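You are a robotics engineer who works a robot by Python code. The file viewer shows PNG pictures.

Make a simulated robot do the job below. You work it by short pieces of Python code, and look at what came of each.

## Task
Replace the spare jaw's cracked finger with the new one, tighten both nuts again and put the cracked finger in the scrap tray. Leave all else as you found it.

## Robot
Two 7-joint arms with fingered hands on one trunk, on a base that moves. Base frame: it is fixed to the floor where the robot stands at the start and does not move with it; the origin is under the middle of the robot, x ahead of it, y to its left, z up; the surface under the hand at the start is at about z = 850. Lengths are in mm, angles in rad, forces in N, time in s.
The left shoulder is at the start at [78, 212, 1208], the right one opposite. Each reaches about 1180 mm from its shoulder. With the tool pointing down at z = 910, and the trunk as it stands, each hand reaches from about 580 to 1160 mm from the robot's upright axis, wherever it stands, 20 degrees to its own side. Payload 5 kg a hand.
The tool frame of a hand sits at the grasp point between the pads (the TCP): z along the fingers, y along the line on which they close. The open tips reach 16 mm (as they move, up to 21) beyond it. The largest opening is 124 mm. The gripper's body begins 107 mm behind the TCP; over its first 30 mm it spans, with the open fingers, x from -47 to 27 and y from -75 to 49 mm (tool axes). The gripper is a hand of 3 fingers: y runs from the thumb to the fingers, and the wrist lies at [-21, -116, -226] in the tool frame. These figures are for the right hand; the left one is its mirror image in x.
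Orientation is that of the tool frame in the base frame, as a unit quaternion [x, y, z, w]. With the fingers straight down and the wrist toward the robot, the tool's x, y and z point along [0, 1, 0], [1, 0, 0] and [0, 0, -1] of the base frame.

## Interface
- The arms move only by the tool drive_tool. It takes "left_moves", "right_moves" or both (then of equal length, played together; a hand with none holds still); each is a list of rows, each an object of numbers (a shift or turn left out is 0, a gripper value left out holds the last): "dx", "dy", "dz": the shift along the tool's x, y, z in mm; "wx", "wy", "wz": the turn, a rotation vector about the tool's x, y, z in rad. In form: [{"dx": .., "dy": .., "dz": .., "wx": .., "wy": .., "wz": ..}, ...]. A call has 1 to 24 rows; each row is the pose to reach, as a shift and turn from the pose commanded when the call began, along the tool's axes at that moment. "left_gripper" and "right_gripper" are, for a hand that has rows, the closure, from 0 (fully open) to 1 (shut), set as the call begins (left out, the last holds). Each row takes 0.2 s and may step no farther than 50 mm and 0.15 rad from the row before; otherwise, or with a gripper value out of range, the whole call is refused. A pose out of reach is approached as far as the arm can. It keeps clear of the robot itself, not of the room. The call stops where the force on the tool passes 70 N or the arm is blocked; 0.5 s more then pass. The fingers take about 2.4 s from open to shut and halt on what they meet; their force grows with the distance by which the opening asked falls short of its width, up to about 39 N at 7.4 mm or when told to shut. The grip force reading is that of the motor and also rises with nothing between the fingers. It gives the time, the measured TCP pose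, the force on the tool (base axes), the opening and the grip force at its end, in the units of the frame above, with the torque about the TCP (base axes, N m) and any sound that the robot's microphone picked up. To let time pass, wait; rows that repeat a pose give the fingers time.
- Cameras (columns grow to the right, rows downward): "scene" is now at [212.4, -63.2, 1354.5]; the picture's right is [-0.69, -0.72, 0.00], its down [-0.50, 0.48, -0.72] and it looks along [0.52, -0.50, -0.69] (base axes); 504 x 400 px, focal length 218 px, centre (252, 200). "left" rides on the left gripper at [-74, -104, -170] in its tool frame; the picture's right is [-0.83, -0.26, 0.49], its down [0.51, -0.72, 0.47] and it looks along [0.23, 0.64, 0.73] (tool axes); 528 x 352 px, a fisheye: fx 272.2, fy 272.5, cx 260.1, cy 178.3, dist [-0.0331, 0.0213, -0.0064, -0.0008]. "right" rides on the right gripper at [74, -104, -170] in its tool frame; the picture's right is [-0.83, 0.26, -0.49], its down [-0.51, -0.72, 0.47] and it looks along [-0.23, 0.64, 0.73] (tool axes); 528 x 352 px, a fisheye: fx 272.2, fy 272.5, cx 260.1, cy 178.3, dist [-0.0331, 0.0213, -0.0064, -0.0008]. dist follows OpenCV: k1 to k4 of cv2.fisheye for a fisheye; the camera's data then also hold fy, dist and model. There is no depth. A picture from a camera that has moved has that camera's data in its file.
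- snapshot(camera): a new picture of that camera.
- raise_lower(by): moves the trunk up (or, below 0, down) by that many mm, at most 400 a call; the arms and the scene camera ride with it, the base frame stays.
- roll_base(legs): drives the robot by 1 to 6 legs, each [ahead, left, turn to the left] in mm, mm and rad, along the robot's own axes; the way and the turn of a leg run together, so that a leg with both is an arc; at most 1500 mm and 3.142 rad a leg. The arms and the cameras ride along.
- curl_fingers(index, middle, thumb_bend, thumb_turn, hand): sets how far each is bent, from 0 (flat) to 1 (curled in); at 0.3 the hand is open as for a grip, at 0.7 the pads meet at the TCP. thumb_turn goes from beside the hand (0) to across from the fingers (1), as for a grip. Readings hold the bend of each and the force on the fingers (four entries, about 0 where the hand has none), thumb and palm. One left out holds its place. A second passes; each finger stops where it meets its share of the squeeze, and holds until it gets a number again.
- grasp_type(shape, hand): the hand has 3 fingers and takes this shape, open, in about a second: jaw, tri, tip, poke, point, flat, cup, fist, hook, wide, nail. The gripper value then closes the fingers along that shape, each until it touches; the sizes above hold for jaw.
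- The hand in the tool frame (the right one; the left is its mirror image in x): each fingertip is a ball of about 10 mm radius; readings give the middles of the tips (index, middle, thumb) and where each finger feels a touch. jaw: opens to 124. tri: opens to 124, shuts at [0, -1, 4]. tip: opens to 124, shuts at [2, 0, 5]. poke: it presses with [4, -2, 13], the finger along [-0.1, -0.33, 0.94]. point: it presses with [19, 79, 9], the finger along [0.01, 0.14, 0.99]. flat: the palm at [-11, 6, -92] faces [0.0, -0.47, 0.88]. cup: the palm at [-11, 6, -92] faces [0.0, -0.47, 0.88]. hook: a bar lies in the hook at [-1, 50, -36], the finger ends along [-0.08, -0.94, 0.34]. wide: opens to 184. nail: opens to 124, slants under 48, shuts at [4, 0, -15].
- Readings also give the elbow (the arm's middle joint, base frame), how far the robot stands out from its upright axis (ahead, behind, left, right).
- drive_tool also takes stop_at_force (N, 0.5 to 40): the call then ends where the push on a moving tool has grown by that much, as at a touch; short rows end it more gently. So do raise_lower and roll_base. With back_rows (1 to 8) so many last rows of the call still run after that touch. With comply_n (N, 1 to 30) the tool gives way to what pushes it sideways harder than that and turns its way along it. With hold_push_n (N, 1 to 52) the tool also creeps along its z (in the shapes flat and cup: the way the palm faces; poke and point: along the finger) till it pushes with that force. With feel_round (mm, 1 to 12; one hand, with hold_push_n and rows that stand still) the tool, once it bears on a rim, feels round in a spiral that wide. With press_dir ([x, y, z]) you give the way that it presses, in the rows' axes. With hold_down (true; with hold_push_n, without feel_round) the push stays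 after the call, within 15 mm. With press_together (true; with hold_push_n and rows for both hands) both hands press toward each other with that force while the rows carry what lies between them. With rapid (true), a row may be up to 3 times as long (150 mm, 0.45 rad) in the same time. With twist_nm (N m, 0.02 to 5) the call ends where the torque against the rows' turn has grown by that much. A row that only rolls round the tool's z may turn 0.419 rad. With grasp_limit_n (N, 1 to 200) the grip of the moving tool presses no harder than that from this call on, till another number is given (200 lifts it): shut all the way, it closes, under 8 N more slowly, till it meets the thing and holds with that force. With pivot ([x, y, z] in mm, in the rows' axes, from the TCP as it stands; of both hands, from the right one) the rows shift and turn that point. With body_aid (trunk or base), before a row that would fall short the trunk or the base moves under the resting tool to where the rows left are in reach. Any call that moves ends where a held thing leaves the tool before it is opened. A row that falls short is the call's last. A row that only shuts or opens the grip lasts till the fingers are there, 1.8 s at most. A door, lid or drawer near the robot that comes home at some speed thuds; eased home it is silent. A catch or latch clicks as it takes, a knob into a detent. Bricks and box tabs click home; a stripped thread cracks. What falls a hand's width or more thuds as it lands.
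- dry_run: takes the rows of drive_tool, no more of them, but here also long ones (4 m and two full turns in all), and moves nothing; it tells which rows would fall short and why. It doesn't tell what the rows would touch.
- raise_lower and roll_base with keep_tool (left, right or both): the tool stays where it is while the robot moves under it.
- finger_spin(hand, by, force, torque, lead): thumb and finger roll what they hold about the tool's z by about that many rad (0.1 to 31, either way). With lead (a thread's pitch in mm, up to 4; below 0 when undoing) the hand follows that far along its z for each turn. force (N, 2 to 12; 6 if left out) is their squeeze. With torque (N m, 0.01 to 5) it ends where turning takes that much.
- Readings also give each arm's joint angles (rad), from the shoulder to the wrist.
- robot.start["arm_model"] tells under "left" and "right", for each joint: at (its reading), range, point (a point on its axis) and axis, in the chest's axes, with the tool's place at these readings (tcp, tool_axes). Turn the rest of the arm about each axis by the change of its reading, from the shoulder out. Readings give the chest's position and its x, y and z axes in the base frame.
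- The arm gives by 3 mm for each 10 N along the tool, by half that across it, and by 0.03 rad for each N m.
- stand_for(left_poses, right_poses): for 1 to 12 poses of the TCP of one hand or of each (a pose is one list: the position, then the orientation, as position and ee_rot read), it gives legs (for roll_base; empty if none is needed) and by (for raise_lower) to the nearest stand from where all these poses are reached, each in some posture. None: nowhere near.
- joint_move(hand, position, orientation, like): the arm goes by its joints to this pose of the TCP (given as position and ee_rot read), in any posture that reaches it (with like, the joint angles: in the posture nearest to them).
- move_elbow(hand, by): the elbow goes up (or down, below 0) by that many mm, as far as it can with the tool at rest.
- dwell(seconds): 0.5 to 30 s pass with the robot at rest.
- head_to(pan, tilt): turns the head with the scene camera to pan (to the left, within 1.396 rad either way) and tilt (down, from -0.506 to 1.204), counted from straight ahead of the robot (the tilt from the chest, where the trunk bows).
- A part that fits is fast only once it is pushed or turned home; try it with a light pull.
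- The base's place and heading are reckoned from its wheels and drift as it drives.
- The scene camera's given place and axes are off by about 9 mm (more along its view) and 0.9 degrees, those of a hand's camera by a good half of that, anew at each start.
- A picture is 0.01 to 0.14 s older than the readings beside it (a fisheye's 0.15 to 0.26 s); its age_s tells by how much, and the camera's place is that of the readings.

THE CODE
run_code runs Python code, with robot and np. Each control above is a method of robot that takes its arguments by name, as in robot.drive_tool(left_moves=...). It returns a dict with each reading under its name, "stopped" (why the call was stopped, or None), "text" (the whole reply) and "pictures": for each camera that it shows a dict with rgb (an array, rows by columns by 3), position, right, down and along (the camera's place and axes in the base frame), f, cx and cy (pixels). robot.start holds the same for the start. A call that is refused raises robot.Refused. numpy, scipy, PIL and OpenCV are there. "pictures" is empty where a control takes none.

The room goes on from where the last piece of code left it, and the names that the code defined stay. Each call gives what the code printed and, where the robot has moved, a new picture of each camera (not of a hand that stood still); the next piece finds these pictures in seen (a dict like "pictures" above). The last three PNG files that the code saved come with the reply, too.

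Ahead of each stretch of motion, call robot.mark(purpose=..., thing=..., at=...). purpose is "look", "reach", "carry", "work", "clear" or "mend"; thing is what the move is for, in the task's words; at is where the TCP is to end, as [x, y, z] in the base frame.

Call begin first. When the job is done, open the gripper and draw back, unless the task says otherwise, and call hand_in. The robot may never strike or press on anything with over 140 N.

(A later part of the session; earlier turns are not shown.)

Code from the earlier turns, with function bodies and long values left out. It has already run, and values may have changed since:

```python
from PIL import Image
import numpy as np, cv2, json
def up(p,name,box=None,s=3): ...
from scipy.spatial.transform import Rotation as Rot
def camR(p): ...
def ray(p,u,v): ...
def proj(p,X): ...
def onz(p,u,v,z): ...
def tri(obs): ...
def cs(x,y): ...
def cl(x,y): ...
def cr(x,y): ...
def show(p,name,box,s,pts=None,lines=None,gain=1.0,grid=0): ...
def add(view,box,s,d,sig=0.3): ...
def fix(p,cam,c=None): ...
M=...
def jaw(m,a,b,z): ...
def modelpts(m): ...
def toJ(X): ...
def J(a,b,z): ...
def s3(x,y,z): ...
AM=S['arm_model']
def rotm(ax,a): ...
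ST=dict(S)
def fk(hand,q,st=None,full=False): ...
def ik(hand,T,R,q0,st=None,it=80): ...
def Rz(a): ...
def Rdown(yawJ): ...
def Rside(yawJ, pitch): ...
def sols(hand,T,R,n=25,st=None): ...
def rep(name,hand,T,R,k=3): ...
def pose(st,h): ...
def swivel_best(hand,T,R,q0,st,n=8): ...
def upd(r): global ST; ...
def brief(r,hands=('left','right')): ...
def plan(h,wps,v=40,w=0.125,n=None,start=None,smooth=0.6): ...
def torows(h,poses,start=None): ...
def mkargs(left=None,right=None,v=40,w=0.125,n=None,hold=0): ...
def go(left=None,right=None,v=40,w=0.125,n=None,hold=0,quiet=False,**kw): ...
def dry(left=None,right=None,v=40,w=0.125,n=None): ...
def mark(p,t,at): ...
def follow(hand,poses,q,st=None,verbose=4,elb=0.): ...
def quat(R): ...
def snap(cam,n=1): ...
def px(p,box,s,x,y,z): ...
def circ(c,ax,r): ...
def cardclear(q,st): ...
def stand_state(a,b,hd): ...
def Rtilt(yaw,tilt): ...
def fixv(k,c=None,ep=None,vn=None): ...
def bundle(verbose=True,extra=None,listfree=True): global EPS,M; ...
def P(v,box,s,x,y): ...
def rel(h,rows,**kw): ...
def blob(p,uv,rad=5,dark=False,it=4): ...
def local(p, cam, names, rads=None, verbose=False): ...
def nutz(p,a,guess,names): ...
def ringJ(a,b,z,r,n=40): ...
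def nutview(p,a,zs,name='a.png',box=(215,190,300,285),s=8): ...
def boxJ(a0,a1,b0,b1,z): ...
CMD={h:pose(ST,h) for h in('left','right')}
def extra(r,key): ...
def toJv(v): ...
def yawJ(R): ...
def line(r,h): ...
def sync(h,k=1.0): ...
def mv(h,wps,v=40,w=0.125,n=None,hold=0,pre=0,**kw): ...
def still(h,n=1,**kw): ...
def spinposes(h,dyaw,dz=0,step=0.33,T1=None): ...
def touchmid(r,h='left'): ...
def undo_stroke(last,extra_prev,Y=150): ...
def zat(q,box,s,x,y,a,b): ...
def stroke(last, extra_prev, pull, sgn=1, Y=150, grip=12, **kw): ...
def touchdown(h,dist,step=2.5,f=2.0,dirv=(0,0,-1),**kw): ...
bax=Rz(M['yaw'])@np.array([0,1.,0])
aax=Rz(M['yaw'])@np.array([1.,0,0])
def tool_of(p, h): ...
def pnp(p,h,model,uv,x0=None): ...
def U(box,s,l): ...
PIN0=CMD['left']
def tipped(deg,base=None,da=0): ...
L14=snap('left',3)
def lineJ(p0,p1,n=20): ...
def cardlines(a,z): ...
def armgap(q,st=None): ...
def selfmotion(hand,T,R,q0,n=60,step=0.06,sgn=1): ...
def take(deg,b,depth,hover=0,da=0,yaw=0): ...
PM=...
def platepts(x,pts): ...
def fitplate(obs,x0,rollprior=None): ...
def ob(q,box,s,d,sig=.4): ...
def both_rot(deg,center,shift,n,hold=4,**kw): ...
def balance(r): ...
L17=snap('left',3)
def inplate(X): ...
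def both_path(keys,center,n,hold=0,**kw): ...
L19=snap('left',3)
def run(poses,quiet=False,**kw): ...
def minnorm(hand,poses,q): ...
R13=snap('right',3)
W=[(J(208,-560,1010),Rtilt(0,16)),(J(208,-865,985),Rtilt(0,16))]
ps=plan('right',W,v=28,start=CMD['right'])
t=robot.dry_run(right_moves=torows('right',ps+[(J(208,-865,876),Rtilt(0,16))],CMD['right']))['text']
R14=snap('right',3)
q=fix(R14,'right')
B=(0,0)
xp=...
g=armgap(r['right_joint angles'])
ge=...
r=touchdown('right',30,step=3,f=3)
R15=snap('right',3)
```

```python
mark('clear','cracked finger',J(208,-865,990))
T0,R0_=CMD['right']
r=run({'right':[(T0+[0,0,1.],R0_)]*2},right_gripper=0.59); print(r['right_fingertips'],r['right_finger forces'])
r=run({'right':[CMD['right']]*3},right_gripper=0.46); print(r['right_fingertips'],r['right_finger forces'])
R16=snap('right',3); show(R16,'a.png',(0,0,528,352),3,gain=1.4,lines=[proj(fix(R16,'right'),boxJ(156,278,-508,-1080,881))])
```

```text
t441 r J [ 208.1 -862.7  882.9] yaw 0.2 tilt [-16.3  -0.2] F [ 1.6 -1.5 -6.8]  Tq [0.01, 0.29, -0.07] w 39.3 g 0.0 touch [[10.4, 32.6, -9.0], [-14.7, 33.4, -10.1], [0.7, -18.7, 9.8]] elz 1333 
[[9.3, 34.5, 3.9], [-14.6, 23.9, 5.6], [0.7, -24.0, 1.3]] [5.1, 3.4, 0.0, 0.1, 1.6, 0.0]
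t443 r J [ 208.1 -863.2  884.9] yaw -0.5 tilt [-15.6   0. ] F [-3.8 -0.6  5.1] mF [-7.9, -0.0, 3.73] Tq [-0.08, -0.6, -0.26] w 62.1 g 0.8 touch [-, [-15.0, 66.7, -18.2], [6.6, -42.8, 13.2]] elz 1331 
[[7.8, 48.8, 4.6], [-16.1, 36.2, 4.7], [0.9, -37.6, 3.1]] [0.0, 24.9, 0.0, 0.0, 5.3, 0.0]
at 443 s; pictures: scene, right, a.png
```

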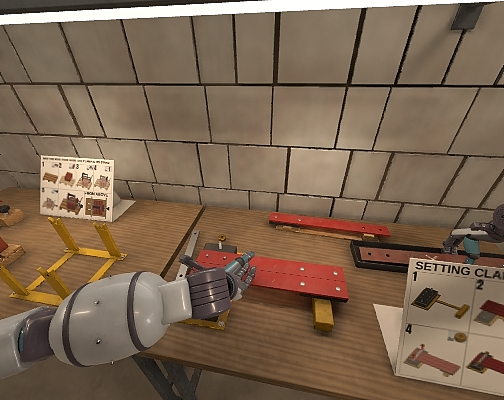

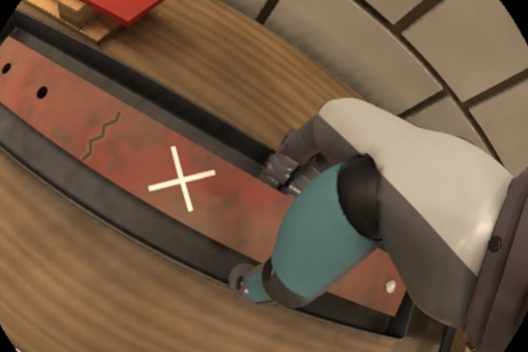

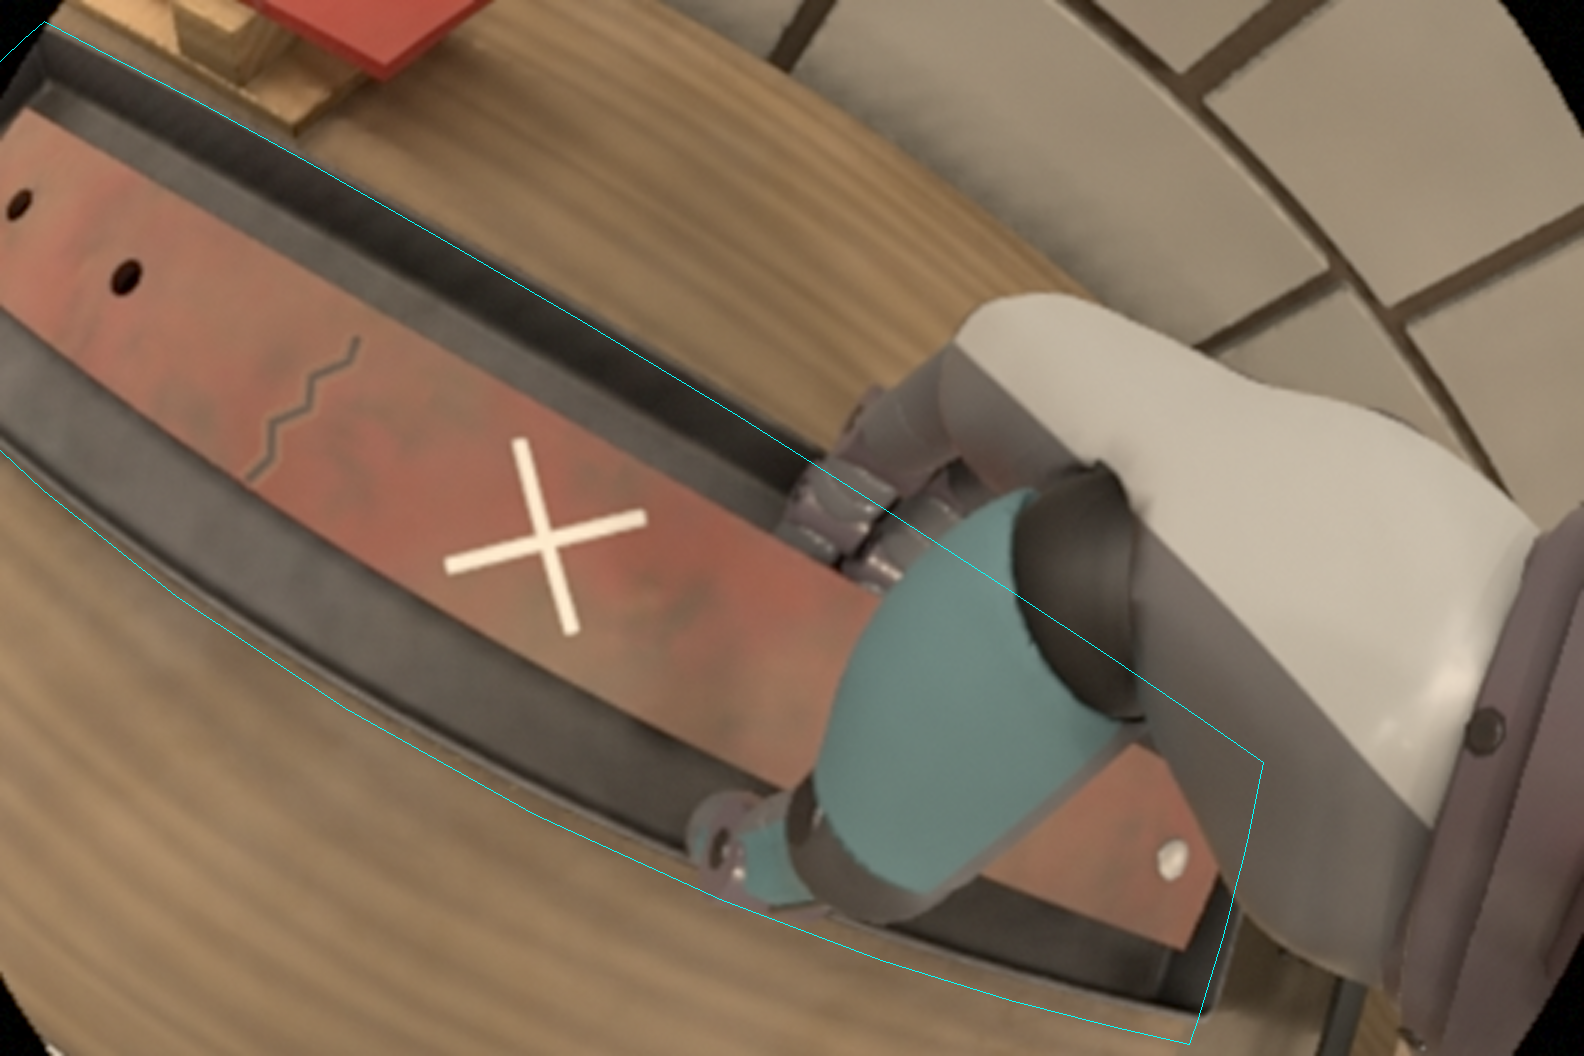

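```python
T0,R0_=CMD['right']
r=run({'right':[(T0+[0,0,z]+aax*a,R0_) for z,a in((1,0),(5,0),(11,0),(18,1),(27,3),(40,6),(55,8),(70,10),(80,10))]},right_gripper=0.49,stop_at_force=20); print(r['right_finger forces'])
R17=snap('right',3); show(R17,'a.png',(0,0,528,352),3,gain=1.4,lines=[proj(fix(R17,'right'),boxJ(156,278,-508,-1080,881))])
```

```text
t448 r J [ 218.3 -865.   959.9] yaw 0.2 tilt [-16.   -0.3] F [ 0.9 -0.  -0.7]  Tq [-0.04, 0.04, 0.0] w 63.9 g 0.2 touch None elz 1359 
[0.0, 0.1, 0.0, 0.1, 0.0, 0.0]
at 448 s; pictures: scene, right, a.png
```

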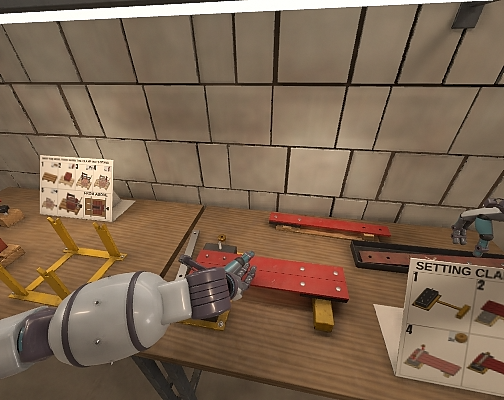

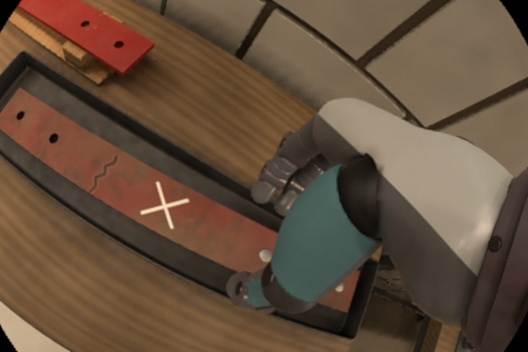

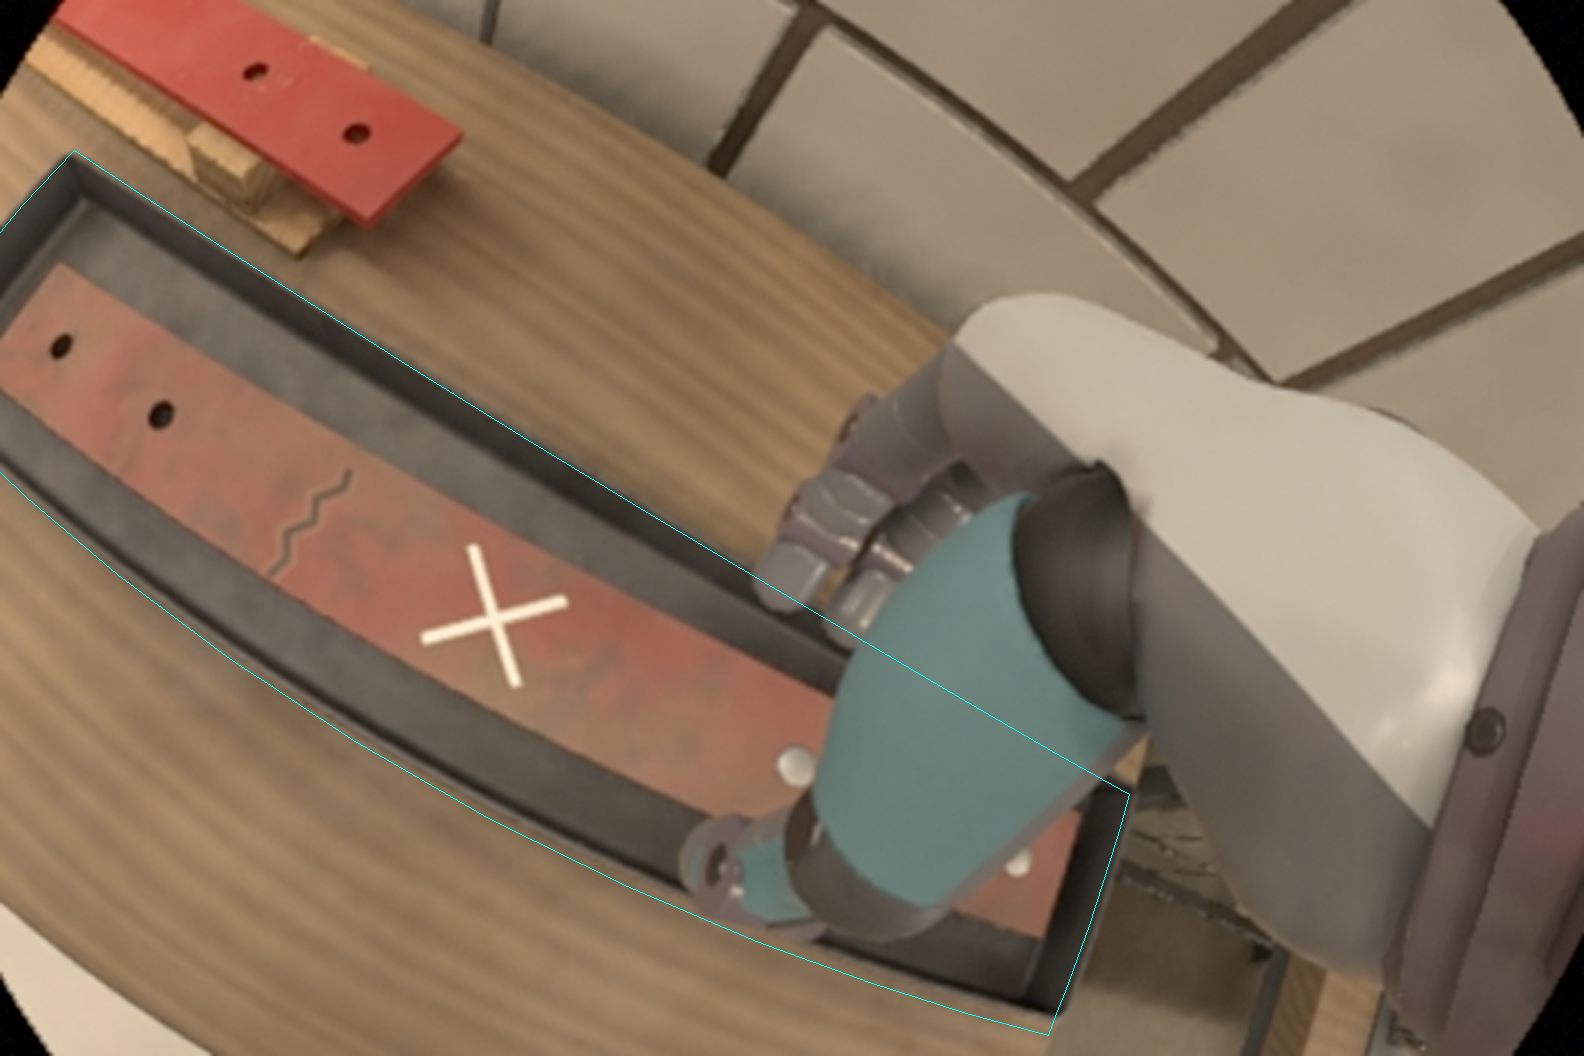

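```python
pts=modelpts(M); qL=fix(L17,'left')
print({n:np.round(proj(qL,pts[n])[0]-uv,1).tolist() for _,n,uv,_ in ob(qL,(60,0),3,{'rivM2':(368,954),'rivF2':(463,961),'rivF1':(569,868)})},'10mm up =',proj(qL,pts['rivM2']+[0,0,10])-proj(qL,pts['rivM2']))
scx=snap('scene',4); scq=fix(scx,'scene')
show(R13,'a.png',(150,50,310,200),6,gain=1.3)
show(scx,'b.png',(180,200,400,345),6,gain=1.2,pts=proj(scq,list(pts.values())))
q=fix(R17,'right'); print('wall foot',[px(q,(0,0),3,x,y,851) for x,y in[(430,15),(600,100),(900,298)]])
print('rest base',[px(q,(0,0),3,x,y,857) for x,y in[(300,250),(345,215),(30,65)]])
```

```text
{'rivM2': [0.2, -0.3], 'rivF2': [0.3, 0.1], 'rivF1': [0.4, 0.5]} 10mm up = [[0.9 5.5]]
wall foot [array([ 466.1, -575.7,  851. ]), array([ 469.3, -689.2,  851. ]), array([ 465. , -878.7,  851. ])]
rest base [array([ 305.3, -632.6,  857. ]), array([ 330.6, -637.6,  857. ]), array([ 313.7, -395.3,  857. ])]
at 448 s; pictures: a.png, b.png
```

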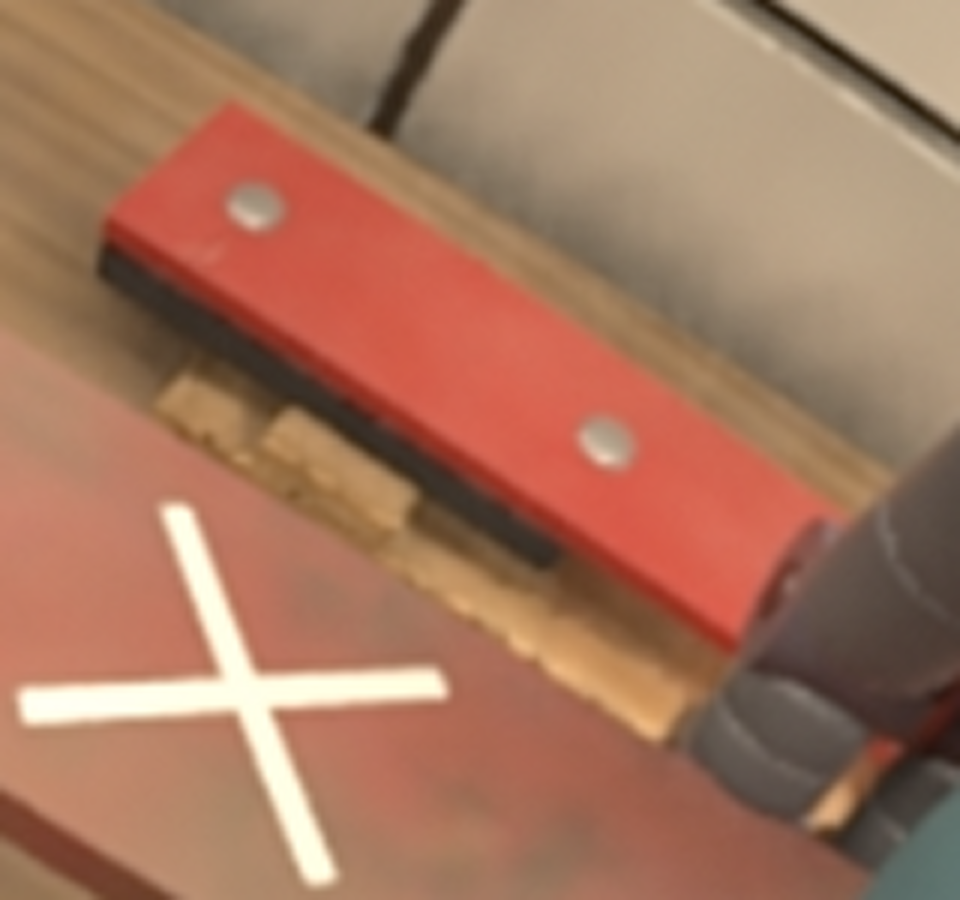

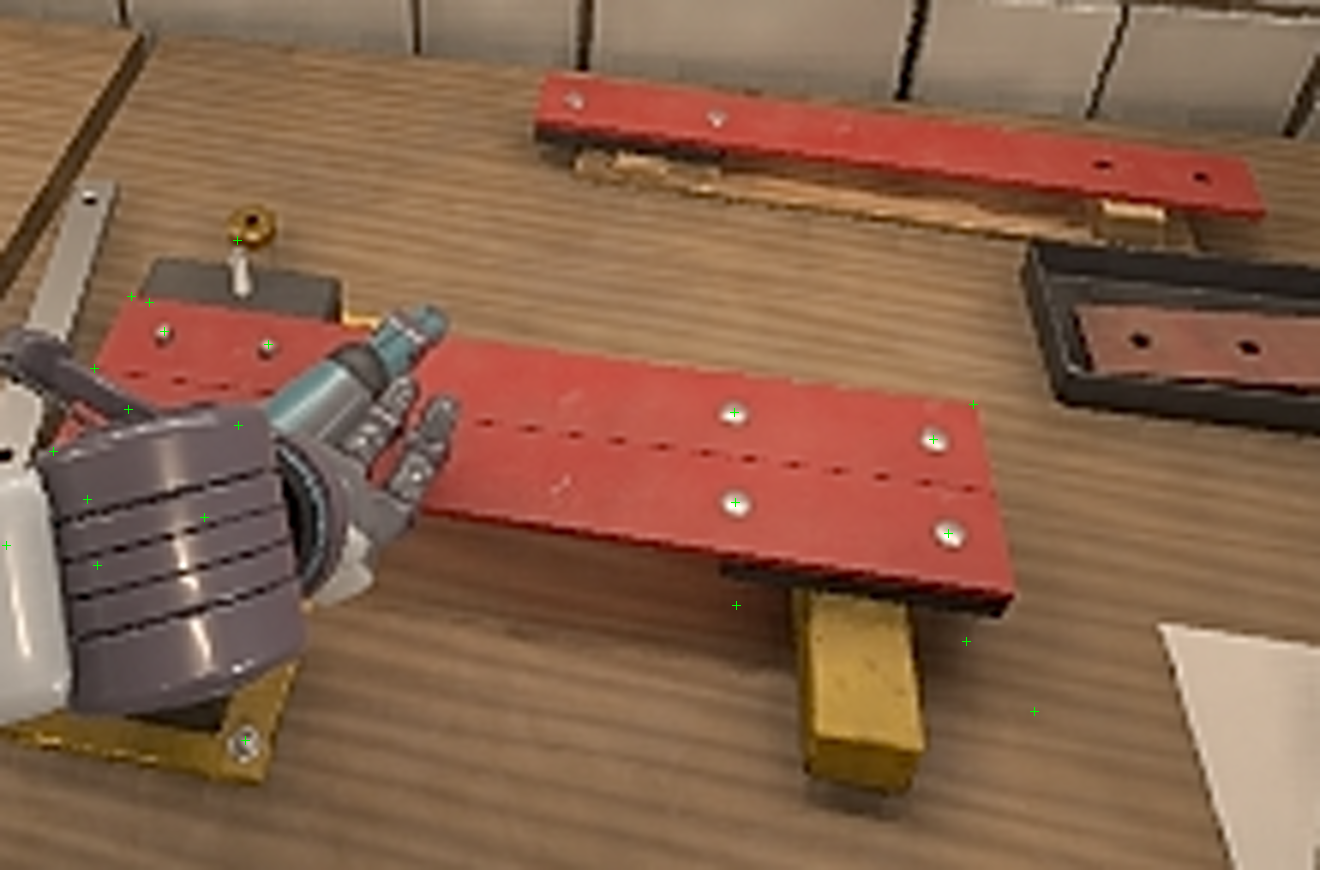

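```python
q13,q14,q17=fix(R13,'right'),fix(R14,'right'),fix(R17,'right')
obsN=ob(q13,(150,50),6,{'r2':(256,208),'r1':(606,441),'tipN':(233,100),'tipF':(105,224)})+ob(q14,(0,0),3,{'hR':(268,102),'hL':(365,162),'rootN':(465,162),'rootF':(377,245)})+ob(q17,(0,0),3,{'hR':(256,72),'hL':(357,133),'rootN':(464,133),'rootF':(368,222)})+ob(scq,(180,200),6,{'r2':(574,100),'r1':(716,118),'hR':(1103,164),'hL':(1201,177)},.5)+ob(fix(L19,'left'),(60,0),3,{'r2':(925,783),'r1':(812,885)},.6)+ob(fix(L14,'left'),(230,245),7,{'r2':(1175,208),'r1':(897,412)},.6)
xn=fitplate(obsN,[342,-601,900,0,0,np.radians(177.5)],rollprior=(0,.002))
Rn=Rot.from_rotvec(xn[3:]).as_matrix(); print('yaw',np.degrees(np.arctan2(Rn[1,0],Rn[0,0])),[toJ(p) for p in platepts(xn,[(0,-261,0),(0,66,0),(0,-440,0)])])
```

```text
plate at holes [ 341.1 -604.2  900.8] rot deg [1.14, 0.2, 177.71] res [('r2', [-0.6, 0.0]), ('r1', [-0.1, 0.0]), ('tipN', [-0.5, 0.7]), ('tipF', [-0.0, -0.8]), ('hR', [1.0, 1.0]), ('hL', [1.3, 1.1]), ('rootN', [1.5, -0.4]), ('rootF', [1.0, 0.6]), ('hR', [-1.1, 0.7]), ('hL', [-0.8, 0.6]), ('rootN', [-0.6, -0.9]), ('rootF', [-1.0, -0.8]), ('r2', [0.1, -0.3]), ('r1', [0.0, -0.5]), ('hR', [-0.2, -0.2]), ('hL', [-0.2, -0.4]), ('r2', [1.4, 0.5]), ('r1', [1.5, 0.7]), ('r2', [0.7, 0.8]), ('r1', [1.1, 0.4])]
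yaw 177.71295576511582 [array([ 351.5, -343.4,  900.2]), array([ 338.5, -670.1,  901. ]), array([ 358.7, -164.6,  899.7])]
at 448 s; pictures: none, as the robot has not moved
```

```python
print('pad end',px(q13,(150,50),6,553,568,878.5))
sync('right')
Cn=platepts(xn,[(0,-260,0)])[0]; yn=-2.3
Tn=Cn-Rdown(yn)[:,1]*3
W=[(J(270,-700,1000),Rtilt(-1,10)),(np.r_[Tn[:2],975]-bax*40,Rdown(yn)),(np.r_[Tn[:2],930],Rdown(yn))]
ps=plan('right',W,v=38,start=CMD['right']); print(len(ps),[round(armgap(x)) for x,ok in minnorm('right',ps,ST['right_joint angles'])])
mark('reach','new finger',np.r_[Tn[:2],882])
r=run({'right':ps+[ps[-1]]*2},right_gripper=0.34); print(np.round(r['right_joint angles'],2).tolist(),r['right_fingertips'])
R18=snap('right',3); q18=fix(R18,'right'); T,R=pose(ST,'right')
edge=lambda q,x,a0: proj(q,platepts(x,[(a0,b,0) for b in np.linspace(66,-440.5,30)]))
show(R18,'a.png',(0,0,528,352),3,gain=1.3,lines=[edge(q18,xn,-29.3),edge(q18,xn,29.3)],pts=proj(q18,list(platepts(xn,[PM['r1'],PM['r2'],PM['hR']]))+[T+R@t for t in ST['right_fingertips']]))
```

```text
pad end [ 327.6 -304.4  878.5]
17 [95, 102, 109, 117, 125, 131, 132, 134, 136, 138, 141, 143, 145, 146, 141, 132, 129]
t452 r J [ 345.8 -343.4  933.6] yaw -2.3 tilt [-0.3  0.4] F [ 0.1 -0.6 -0.2] mF [0.15, 0.18, -0.64] Tq [0.0, 0.02, -0.02] w 77.9 g 0.1 touch None elz 1358 
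[1.79, 0.63, -2.12, 1.2, 1.12, -0.73, 1.24] [[8.6, 49.2, 4.7], [-14.6, 49.6, 4.4], [0.2, -52.0, 3.3]]
at 452 s; pictures: scene, right, a.png
```

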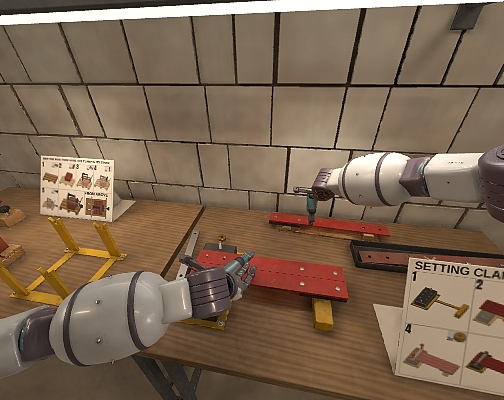

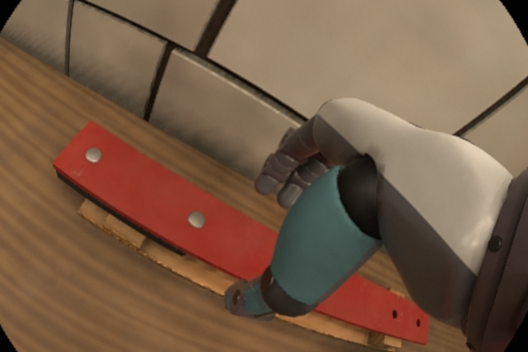

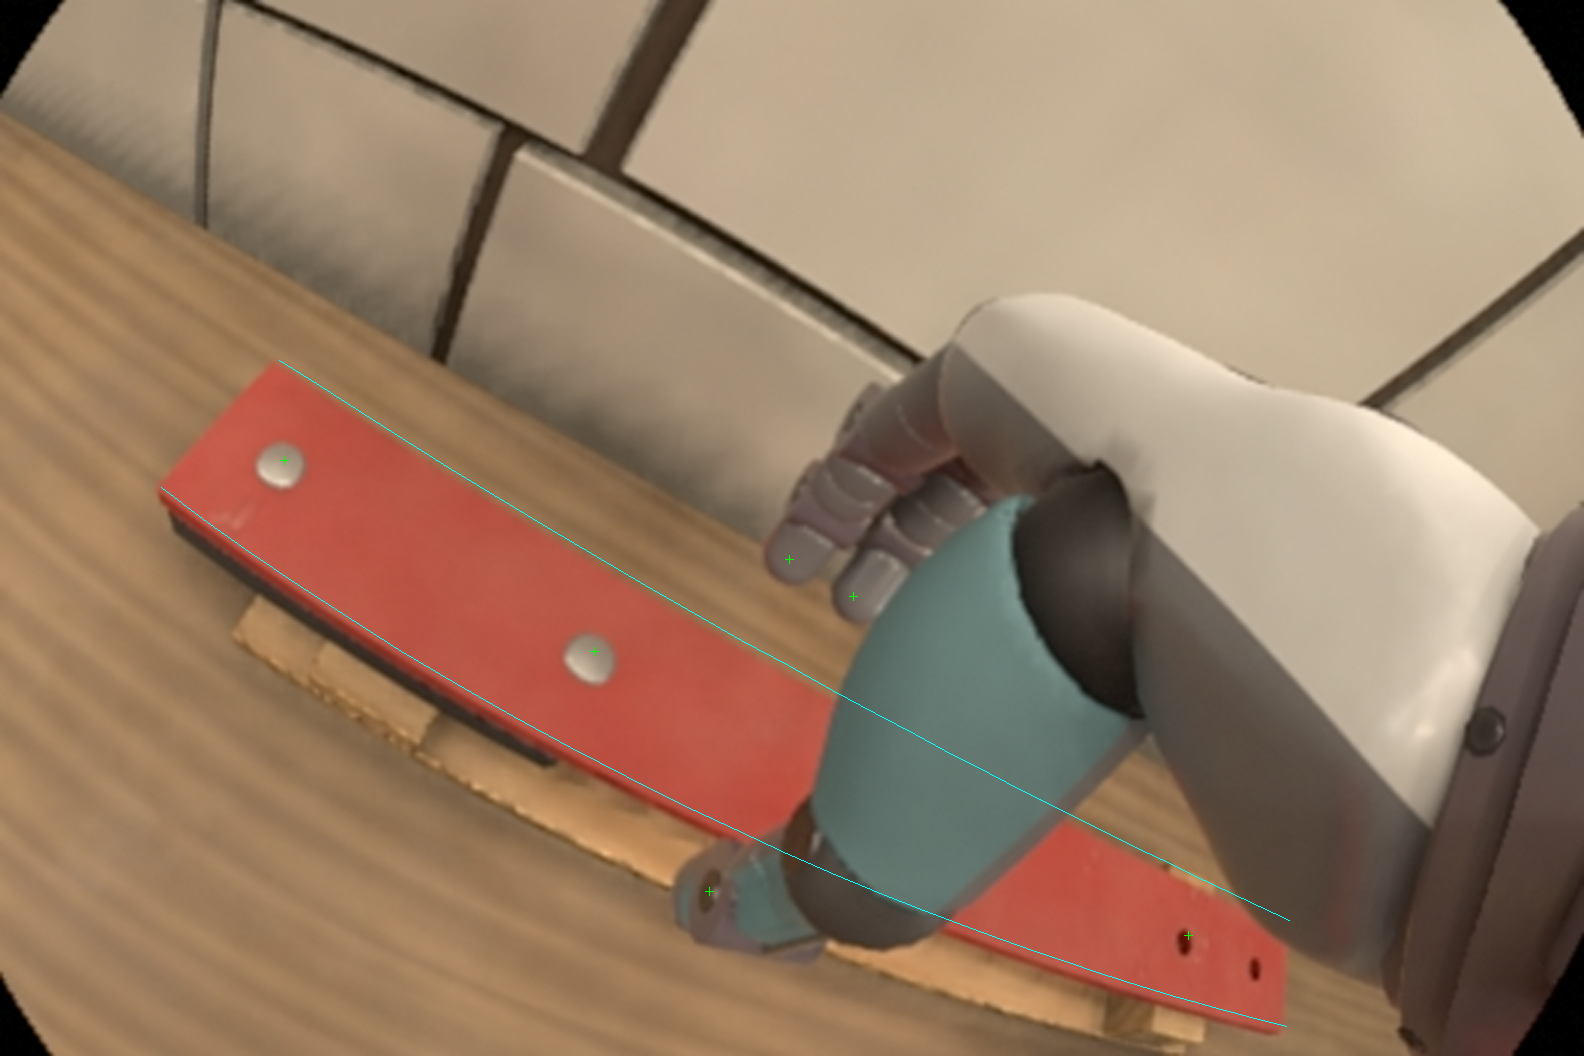

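```python
B=(0,0)
p2_,p1_,hR_,hL_=[px(q18,B,3,x,y,z) for x,y,z in[(281,466,901.2),(590,659,901.2),(1184,942,900.4),(1254,968,900.4)]]
print(p2_,p1_,hR_,hL_)
dv=(hR_-p2_)[:2]; dv/=np.linalg.norm(dv); yn=np.degrees(np.arctan2(-dv[1],-dv[0]))-90
Cn=np.r_[((p1_[:2]+dv*46.2)+(p2_[:2]+dv*154.4))/2,882.5]; print('grip point',Cn,'yaw',yn)
sync('right')
Tn=J(*Cn)-Rdown(yn)[:,1]*3
r=mv('right',[(Tn,Rdown(yn))],n=7,hold=1,stop_at_force=4); assert not r['stopped']
r=still('right',right_gripper=1.0,grasp_limit_n=38); print(r['right_finger forces'],r['right_fingertips'])
```

```text
[ 355.4 -190.8  901.2] [ 350.4 -298.2  901.2] [ 338.8 -569.7  900.4] [ 336.1 -633.3  900.4]
grip point [ 348.5 -344.7  882.5] yaw -2.5057368156059425
t454 r J [ 347.5 -344.1  881.9] yaw -2.3 tilt [0.2 0. ] F [0.5 0.4 0. ]  Tq [0.02, 0.03, 0.03] w 77.9 g 0.0 touch None elz 1326 
   !! right off its aim by [ 1.1  0.4 -5.6]
t457 r J [ 346.6 -344.1  876.9] yaw -2.2 tilt [ 0.1 -0.1] F [-3.  -0.3  0.5] mF [0.09, 0.04, -0.02] Tq [-0.04, -0.16, 0.0] w 39.6 g 38.1 touch [[9.2, 35.0, -12.7], [-16.7, 33.8, -11.4], [1.3, -24.0, -11.8]] elz 1326 
[18.3, 6.8, 0.0, 0.1, 28.3, 0.0] [[8.4, 29.8, 3.6], [-14.5, 23.2, 2.7], [1.0, -25.3, 2.4]]
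at 457 s; pictures: scene, right
```

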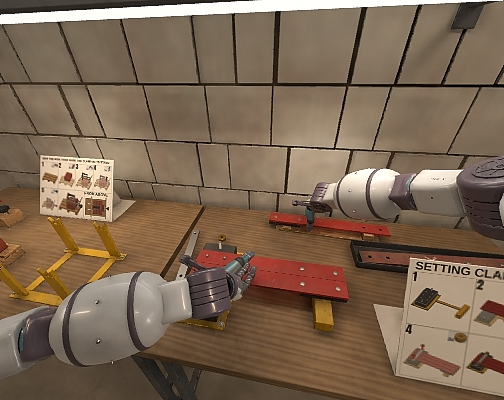

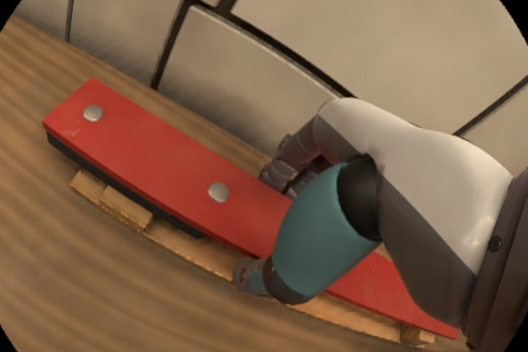

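```python
mark('carry','new finger',J(-62,-270,950))
T0,R0_=CMD['right']
r=run({'right':[(T0+[0,0,z],R0_) for z in(1.5,4,8,12,16,19,20,20,20,20)]}); print(r['right_finger forces'],r['right_fingertips'])
R19=snap('right',3); q19=fix(R19,'right')
show(R19,'a.png',(0,0,528,352),3,gain=1.3)
```

```text
t460 r J [ 347.9 -343.8  901.2] yaw -2.2 tilt [0. 0.] F [  0.3  -0.4 -19. ] mF [-0.02, 0.1, -19.62] Tq [0.0, 0.12, 0.0] w 35.5 g 38.5 touch [[9.1, 34.4, -11.3], [-15.8, 34.2, -11.7], [1.9, -24.2, -13.2]] elz 1335 
[29.1, 12.4, 0.1, 0.0, 39.7, 0.1] [[8.7, 28.8, 4.2], [-14.9, 23.5, 3.4], [1.0, -25.3, 2.4]]
at 460 s; pictures: scene, right, a.png
```

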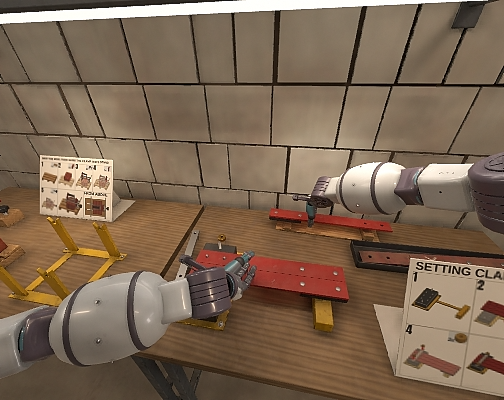

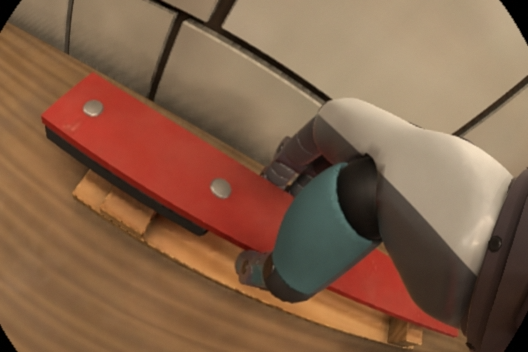

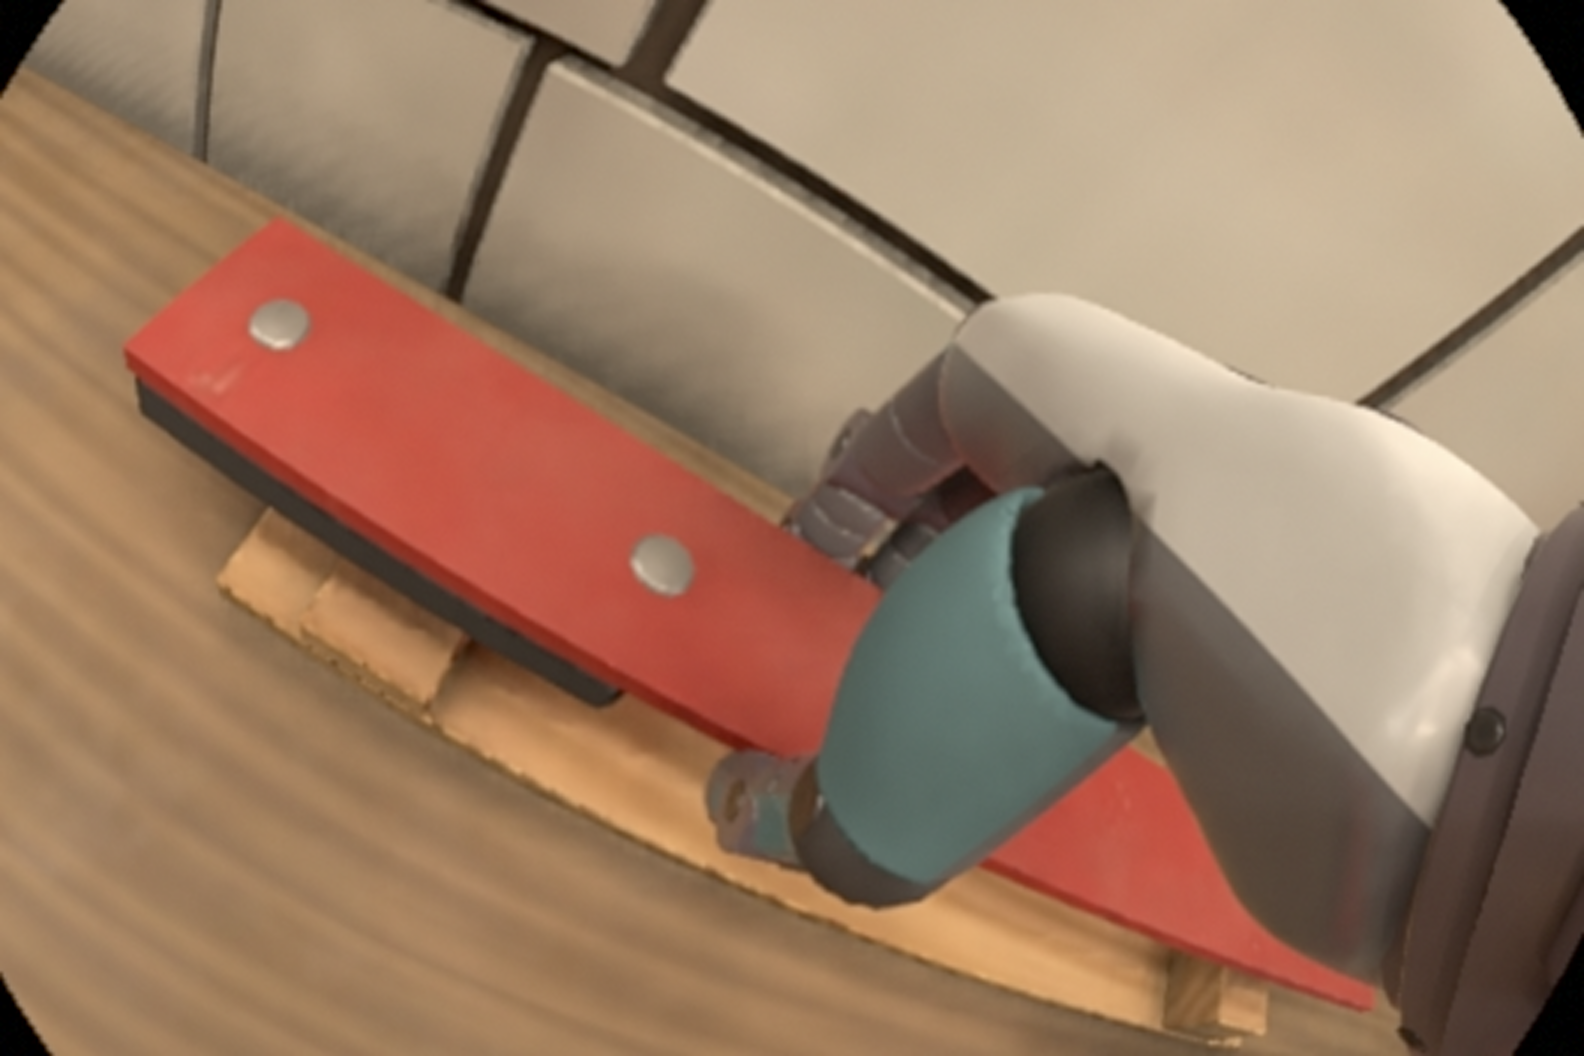

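```python
TH=17.
def tippedL(deg,back=0,da=0):
    T,R=tipped(deg,da=da); return (T-R[:,2]*back,R)
WL=[(CMD['left'][0]-CMD['left'][1][:,2]*70,CMD['left'][1]),tippedL(TH,60)]
def smoothpath(T0,R0_,keys,n):
    # keys: (s, position, yaw deg); cubic through the keys, eased in time
    from scipy.interpolate import PchipInterpolator
    ks=np.array([np.r_[0,T0,yawJ(R0_)]]+[np.r_[s,p,y] for s,p,y in keys]); f=PchipInterpolator(ks[:,0],ks[:,1:])
    tt=np.linspace(0,n,400); vel=np.minimum(1,np.minimum(tt,n-tt)/3.5+1e-6); ss=np.r_[0,np.cumsum((vel[1:]+vel[:-1])/2)]; s=np.interp(np.arange(1,n+1),tt,ss/ss[-1])
    return [(v[:3],Rdown(v[3])) for v in f(s)]
pA=smoothpath(*CMD['right'],[(.22,J(325,-343,970),-2),(.5,J(200,-330,1005),8),(.75,J(110,-315,1010),32),(1,J(90,-305,1010),66)],22)
pB=smoothpath(*pA[-1],[(.4,J(75,-295,1010),112),(.75,J(35,-280,1010),152),(1,J(-15,-270,1005),180)],22)
def ends(T,R): return [toJ(T+R@[x,y+4,-20]) for x in(-326,181) for y in(-30,30)]
print('max a',max(e[0] for T,R in pA+pB for e in ends(T,R)),'min b',min(e[1] for T,R in pA+pB for e in ends(T,R)))
Rfin=rotm(aax,np.radians(TH))@Rdown(180); Tfin=take(TH,-260,16.3,0,2)[0]
pC=plan('right',[(Tfin,Rfin)],start=pB[-1],v=20,w=.05)
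mn=minnorm('right',pA+pB+pC,ST['right_joint angles']); lo,hi=np.array(AM['right']['range']).T
for k in list(range(0,len(mn),5))+[len(mn)-1]: q,ok=mn[k]; print(k,ok,np.round(q,2).tolist(),'mg %.2f gap %.0f'%(min((q-lo).min(),(hi-q).min()),armgap(q)))
print(toJ(Tfin),toJ(WL[-1][0]))
print(robot.dry_run(right_moves=torows('right',(pA+pB)[3::4]+pC[-1:],CMD['right']))['text'][:300] if False else '')
print(robot.dry_run(left_moves=torows('left',plan('left',WL,n=22,start=CMD['left']),CMD['left']),right_moves=torows('right',pA,CMD['right']))['text'][:200])
```

```text
max a 414.831203580066 min b -671.7122412458377
0 True [1.75, 0.62, -2.11, 1.18, 1.07, -0.72, 1.28] mg 0.45 gap 114
5 True [1.86, 0.69, -2.11, 1.34, 1.07, -0.81, 1.29] mg 0.45 gap 142
10 True [1.97, 0.86, -2.14, 1.76, 0.93, -0.87, 1.35] mg 0.43 gap 128
15 True [2.04, 0.97, -2.21, 1.95, 0.99, -0.66, 0.98] mg 0.35 gap 115
20 True [2.11, 0.94, -2.31, 1.86, 1.71, -0.43, -0.1] mg 0.26 gap 121
25 True [1.98, 0.96, -2.14, 1.78, 2.01, -0.59, -0.63] mg 0.43 gap 116
30 True [1.84, 0.9, -1.95, 1.62, 2.25, -0.96, -1.27] mg 0.61 gap 123
35 True [1.81, 0.79, -1.9, 1.55, 2.29, -1.27, -1.68] mg 0.58 gap 135
40 True [1.81, 0.7, -1.91, 1.6, 2.22, -1.49, -1.98] mg 0.52 gap 149
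45 True [1.79, 0.71, -1.91, 1.66, 2.18, -1.48, -2.08] mg 0.53 gap 136
50 True [1.68, 0.81, -1.87, 1.75, 2.17, -1.3, -2.24] mg 0.69 gap 67
51 True [1.67, 0.82, -1.87, 1.75, 2.17, -1.29, -2.25] mg 0.70 gap 62
[ -57.1 -266.5  938.5] [-118.6 -142.4 1001. ]

every row is in reach
left fingertips at the last pose, as now bent (base frame): [[513.0, -305.0, 981.0], [498.0, -322.0, 973.0], [506.0, -327.0, 1026.0]]
right fingertips at the last pose, as now be
at 460 s; pictures: scene
```

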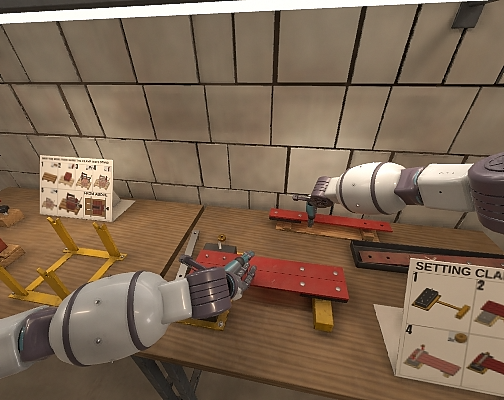

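```python
for h in('left','right'):
    line(ST,h); print('CMD',toJ(CMD[h][0]),yawJ(CMD[h][1]))
print('pA'); 
for T,R in pA: print(toJ(T),round(yawJ(R),1),np.round(np.degrees(toJv(R[:,2])[:2]),1))
print('pB')
for T,R in pB: print(toJ(T),round(yawJ(R),1),np.round(np.degrees(toJv(R[:,2])[:2]),1))
print('WL',[(toJ(T),np.round(toJv(R[:,2]),2)) for T,R in WL])
print('PIN0',toJ(PIN0[0]),np.round(Rz(-M['yaw'])@PIN0[1],3))
print('Tfin',toJ(Tfin),np.round(Rz(-M['yaw'])@Rfin,3))
print(PM); print(M)
for c in('scene','left','right'):
    Image.fromarray(cv2.resize(snap(c)['rgb'],None,fx=2,fy=2,interpolation=cv2.INTER_CUBIC)).save(f'/tmp/{c}0.png')
```

```text
t460 l J [   1.2 -136.3  991.6] yaw 128.7 tilt [ 53.6 -18.9] F [ 0.  -0.1 -0.8] mF [-0.05, -0.12, -0.08] Tq [0.02, -0.02, 0.03] w 28.8 g 0.1 touch None elz 1132 
CMD [  -0.2 -136.   989. ] 130.83100216405631
t460 r J [ 347.9 -343.8  901.2] yaw -2.2 tilt [0. 0.] F [  0.3  -0.4 -19. ] mF [-0.02, 0.1, -19.62] Tq [0.0, 0.12, 0.0] w 35.5 g 38.5 touch [[9.1, 34.4, -11.3], [-15.8, 34.2, -11.7], [1.9, -24.2, -13.2]] elz 1335 
CMD [ 345.5 -344.5  902.5] -2.505736815605942
pA
[ 345.5 -344.5  905.5] -2.5 [0. 0.]
[ 345.  -344.5  914.3] -2.5 [0. 0.]
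[ 342.9 -344.4  928.3] -2.4 [0. 0.]
[ 338.1 -344.   945.6] -2.3 [0. 0.]
[ 331.4 -343.5  960.5] -2.2 [0. 0.]
[ 323.3 -342.9  971.8] -1.9 [0. 0.]
[ 307.2 -341.4  981.1] -1.1 [0. 0.]
[ 282.7 -339.1  989.5] 0.5 [0. 0.]
[ 253.9 -336.2  996.6] 2.6 [0. 0.]
[ 224.9 -333.1 1001.9] 5.2 [0. 0.]
[ 200. -330. 1005.] 8.0 [0. 0.]
[ 177.2 -326.9 1006.7] 11.6 [0. 0.]
[ 153.7 -323.5 1008.2] 16.4 [0. 0.]
[ 132.4 -320.2 1009.3] 22.1 [0. 0.]
[ 116.2 -316.9 1009.9] 28.2 [0. 0.]
[ 107.4 -313.9 1010. ] 34.3 [0. 0.]
[ 101. -311. 1010.] 40.9 [0. 0.]
[  95.7 -308.4 1010. ] 48.1 [0. 0.]
[  92.1 -306.4 1010. ] 55.5 [0. 0.]
[  90.5 -305.4 1010. ] 61.2 [0. 0.]
[  90.  -305.1 1010. ] 64.8 [0. 0.]
[  90. -305. 1010.] 66.0 [0. 0.]
pB
[  90.  -304.9 1010. ] 66.9 [0. 0.]
[  89.8 -304.6 1010. ] 69.6 [0. 0.]
[  89.1 -303.9 1010. ] 74.0 [0. 0.]
[  87.9 -302.9 1010. ] 80.0 [0. 0.]
[  86.1 -301.6 1010. ] 86.2 [0. 0.]
[  83.8 -300.2 1010. ] 92.5 [0. 0.]
[  81.3 -298.7 1010. ] 98.7 [0. 0.]
[  78.4 -297.  1010. ] 104.9 [0. 0.]
[  75.5 -295.3 1010. ] 111.1 [0. 0.]
[  71.9 -293.4 1010. ] 117.3 [0. 0.]
[  67.2 -291.2 1010. ] 123.5 [0. 0.]
[  61.4 -288.9 1010. ] 129.7 [0. 0.]
[  54.8 -286.5 1010. ] 135.9 [0. 0.]
[  47.6 -284.  1010. ] 142.0 [0. 0.]
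[  39.9 -281.5 1010. ] 148.2 [0. 0.]
[  31.9 -279.1 1009.9] 154.3 [0. 0.]
[  22.6 -276.9 1009.4] 160.4 [0. 0.]
[  12.1 -274.7 1008.3] 166.4 [0. 0.]
[   0.9 -272.7 1007. ] 172.3 [0. 0.]
[  -7.8 -271.2 1005.9] 176.6 [0. 0.]
[ -13.2 -270.3 1005.2] 179.1 [0. 0.]
[ -15. -270. 1005.] 180.0 [0. 0.]
WL [(array([ -65.6, -112.8,  998.2]), array([ 0.9, -0.3, -0.1])), (array([-118.6, -142.4, 1001. ]), array([ 0.9, -0.3, -0.2]))]
PIN0 [ -62.5 -143.5  916. ] [[-0.3 -0.1  0.9]
 [-0.9  0.  -0.3]
 [ 0.  -1.  -0.1]]
Tfin [ -57.1 -266.5  938.5] [[-0.  -1.   0. ]
 [-1.   0.   0.3]
 [-0.3  0.  -1. ]]
{'hL': (0, 32.5, 0), 'hR': (0, -32.5, 0), 'X': (-0.9, -186.7, 0.3), 'r1': (0, -306.2, 0.8), 'r2': (0, -414.4, 0.8), 'rootN': (-29.3, 66.1, 0), 'rootF': (29.3, 66.1, 0), 'tipN': (-29.3, -440.5, 0), 'tipF': (29.3, -440.5, 0)}
{'x0': np.float64(662.3745555086053), 'y0': np.float64(-221.94635360899593), 'yaw': np.float64(-0.34651559718741065), 'Ln': np.float64(112.17677948578233), 'zn': np.float64(954.8768650662056), 'w': np.float64(59.08081522116796), 'p': np.float64(32.451343976684775), 'zp': np.float64(925.3344871524134), 'r1': np.float64(-306.17796323131205), 'r2': np.float64(-414.403458555739), 'zr': np.float64(919.8842946258637), 'br': np.float64(66.10931781311648), 'bt': np.float64(-440.46066802927464), 'zt': np.float64(919.1159173474205), 'sa': np.float64(135.22680631403966), 's1': np.float64(-71.89209638251238), 's2': np.float64(79.54352206283906), 'zs': np.float64(861.5156369678442)}
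at 460 s; pictures: scene0.png, left0.png, right0.png
```

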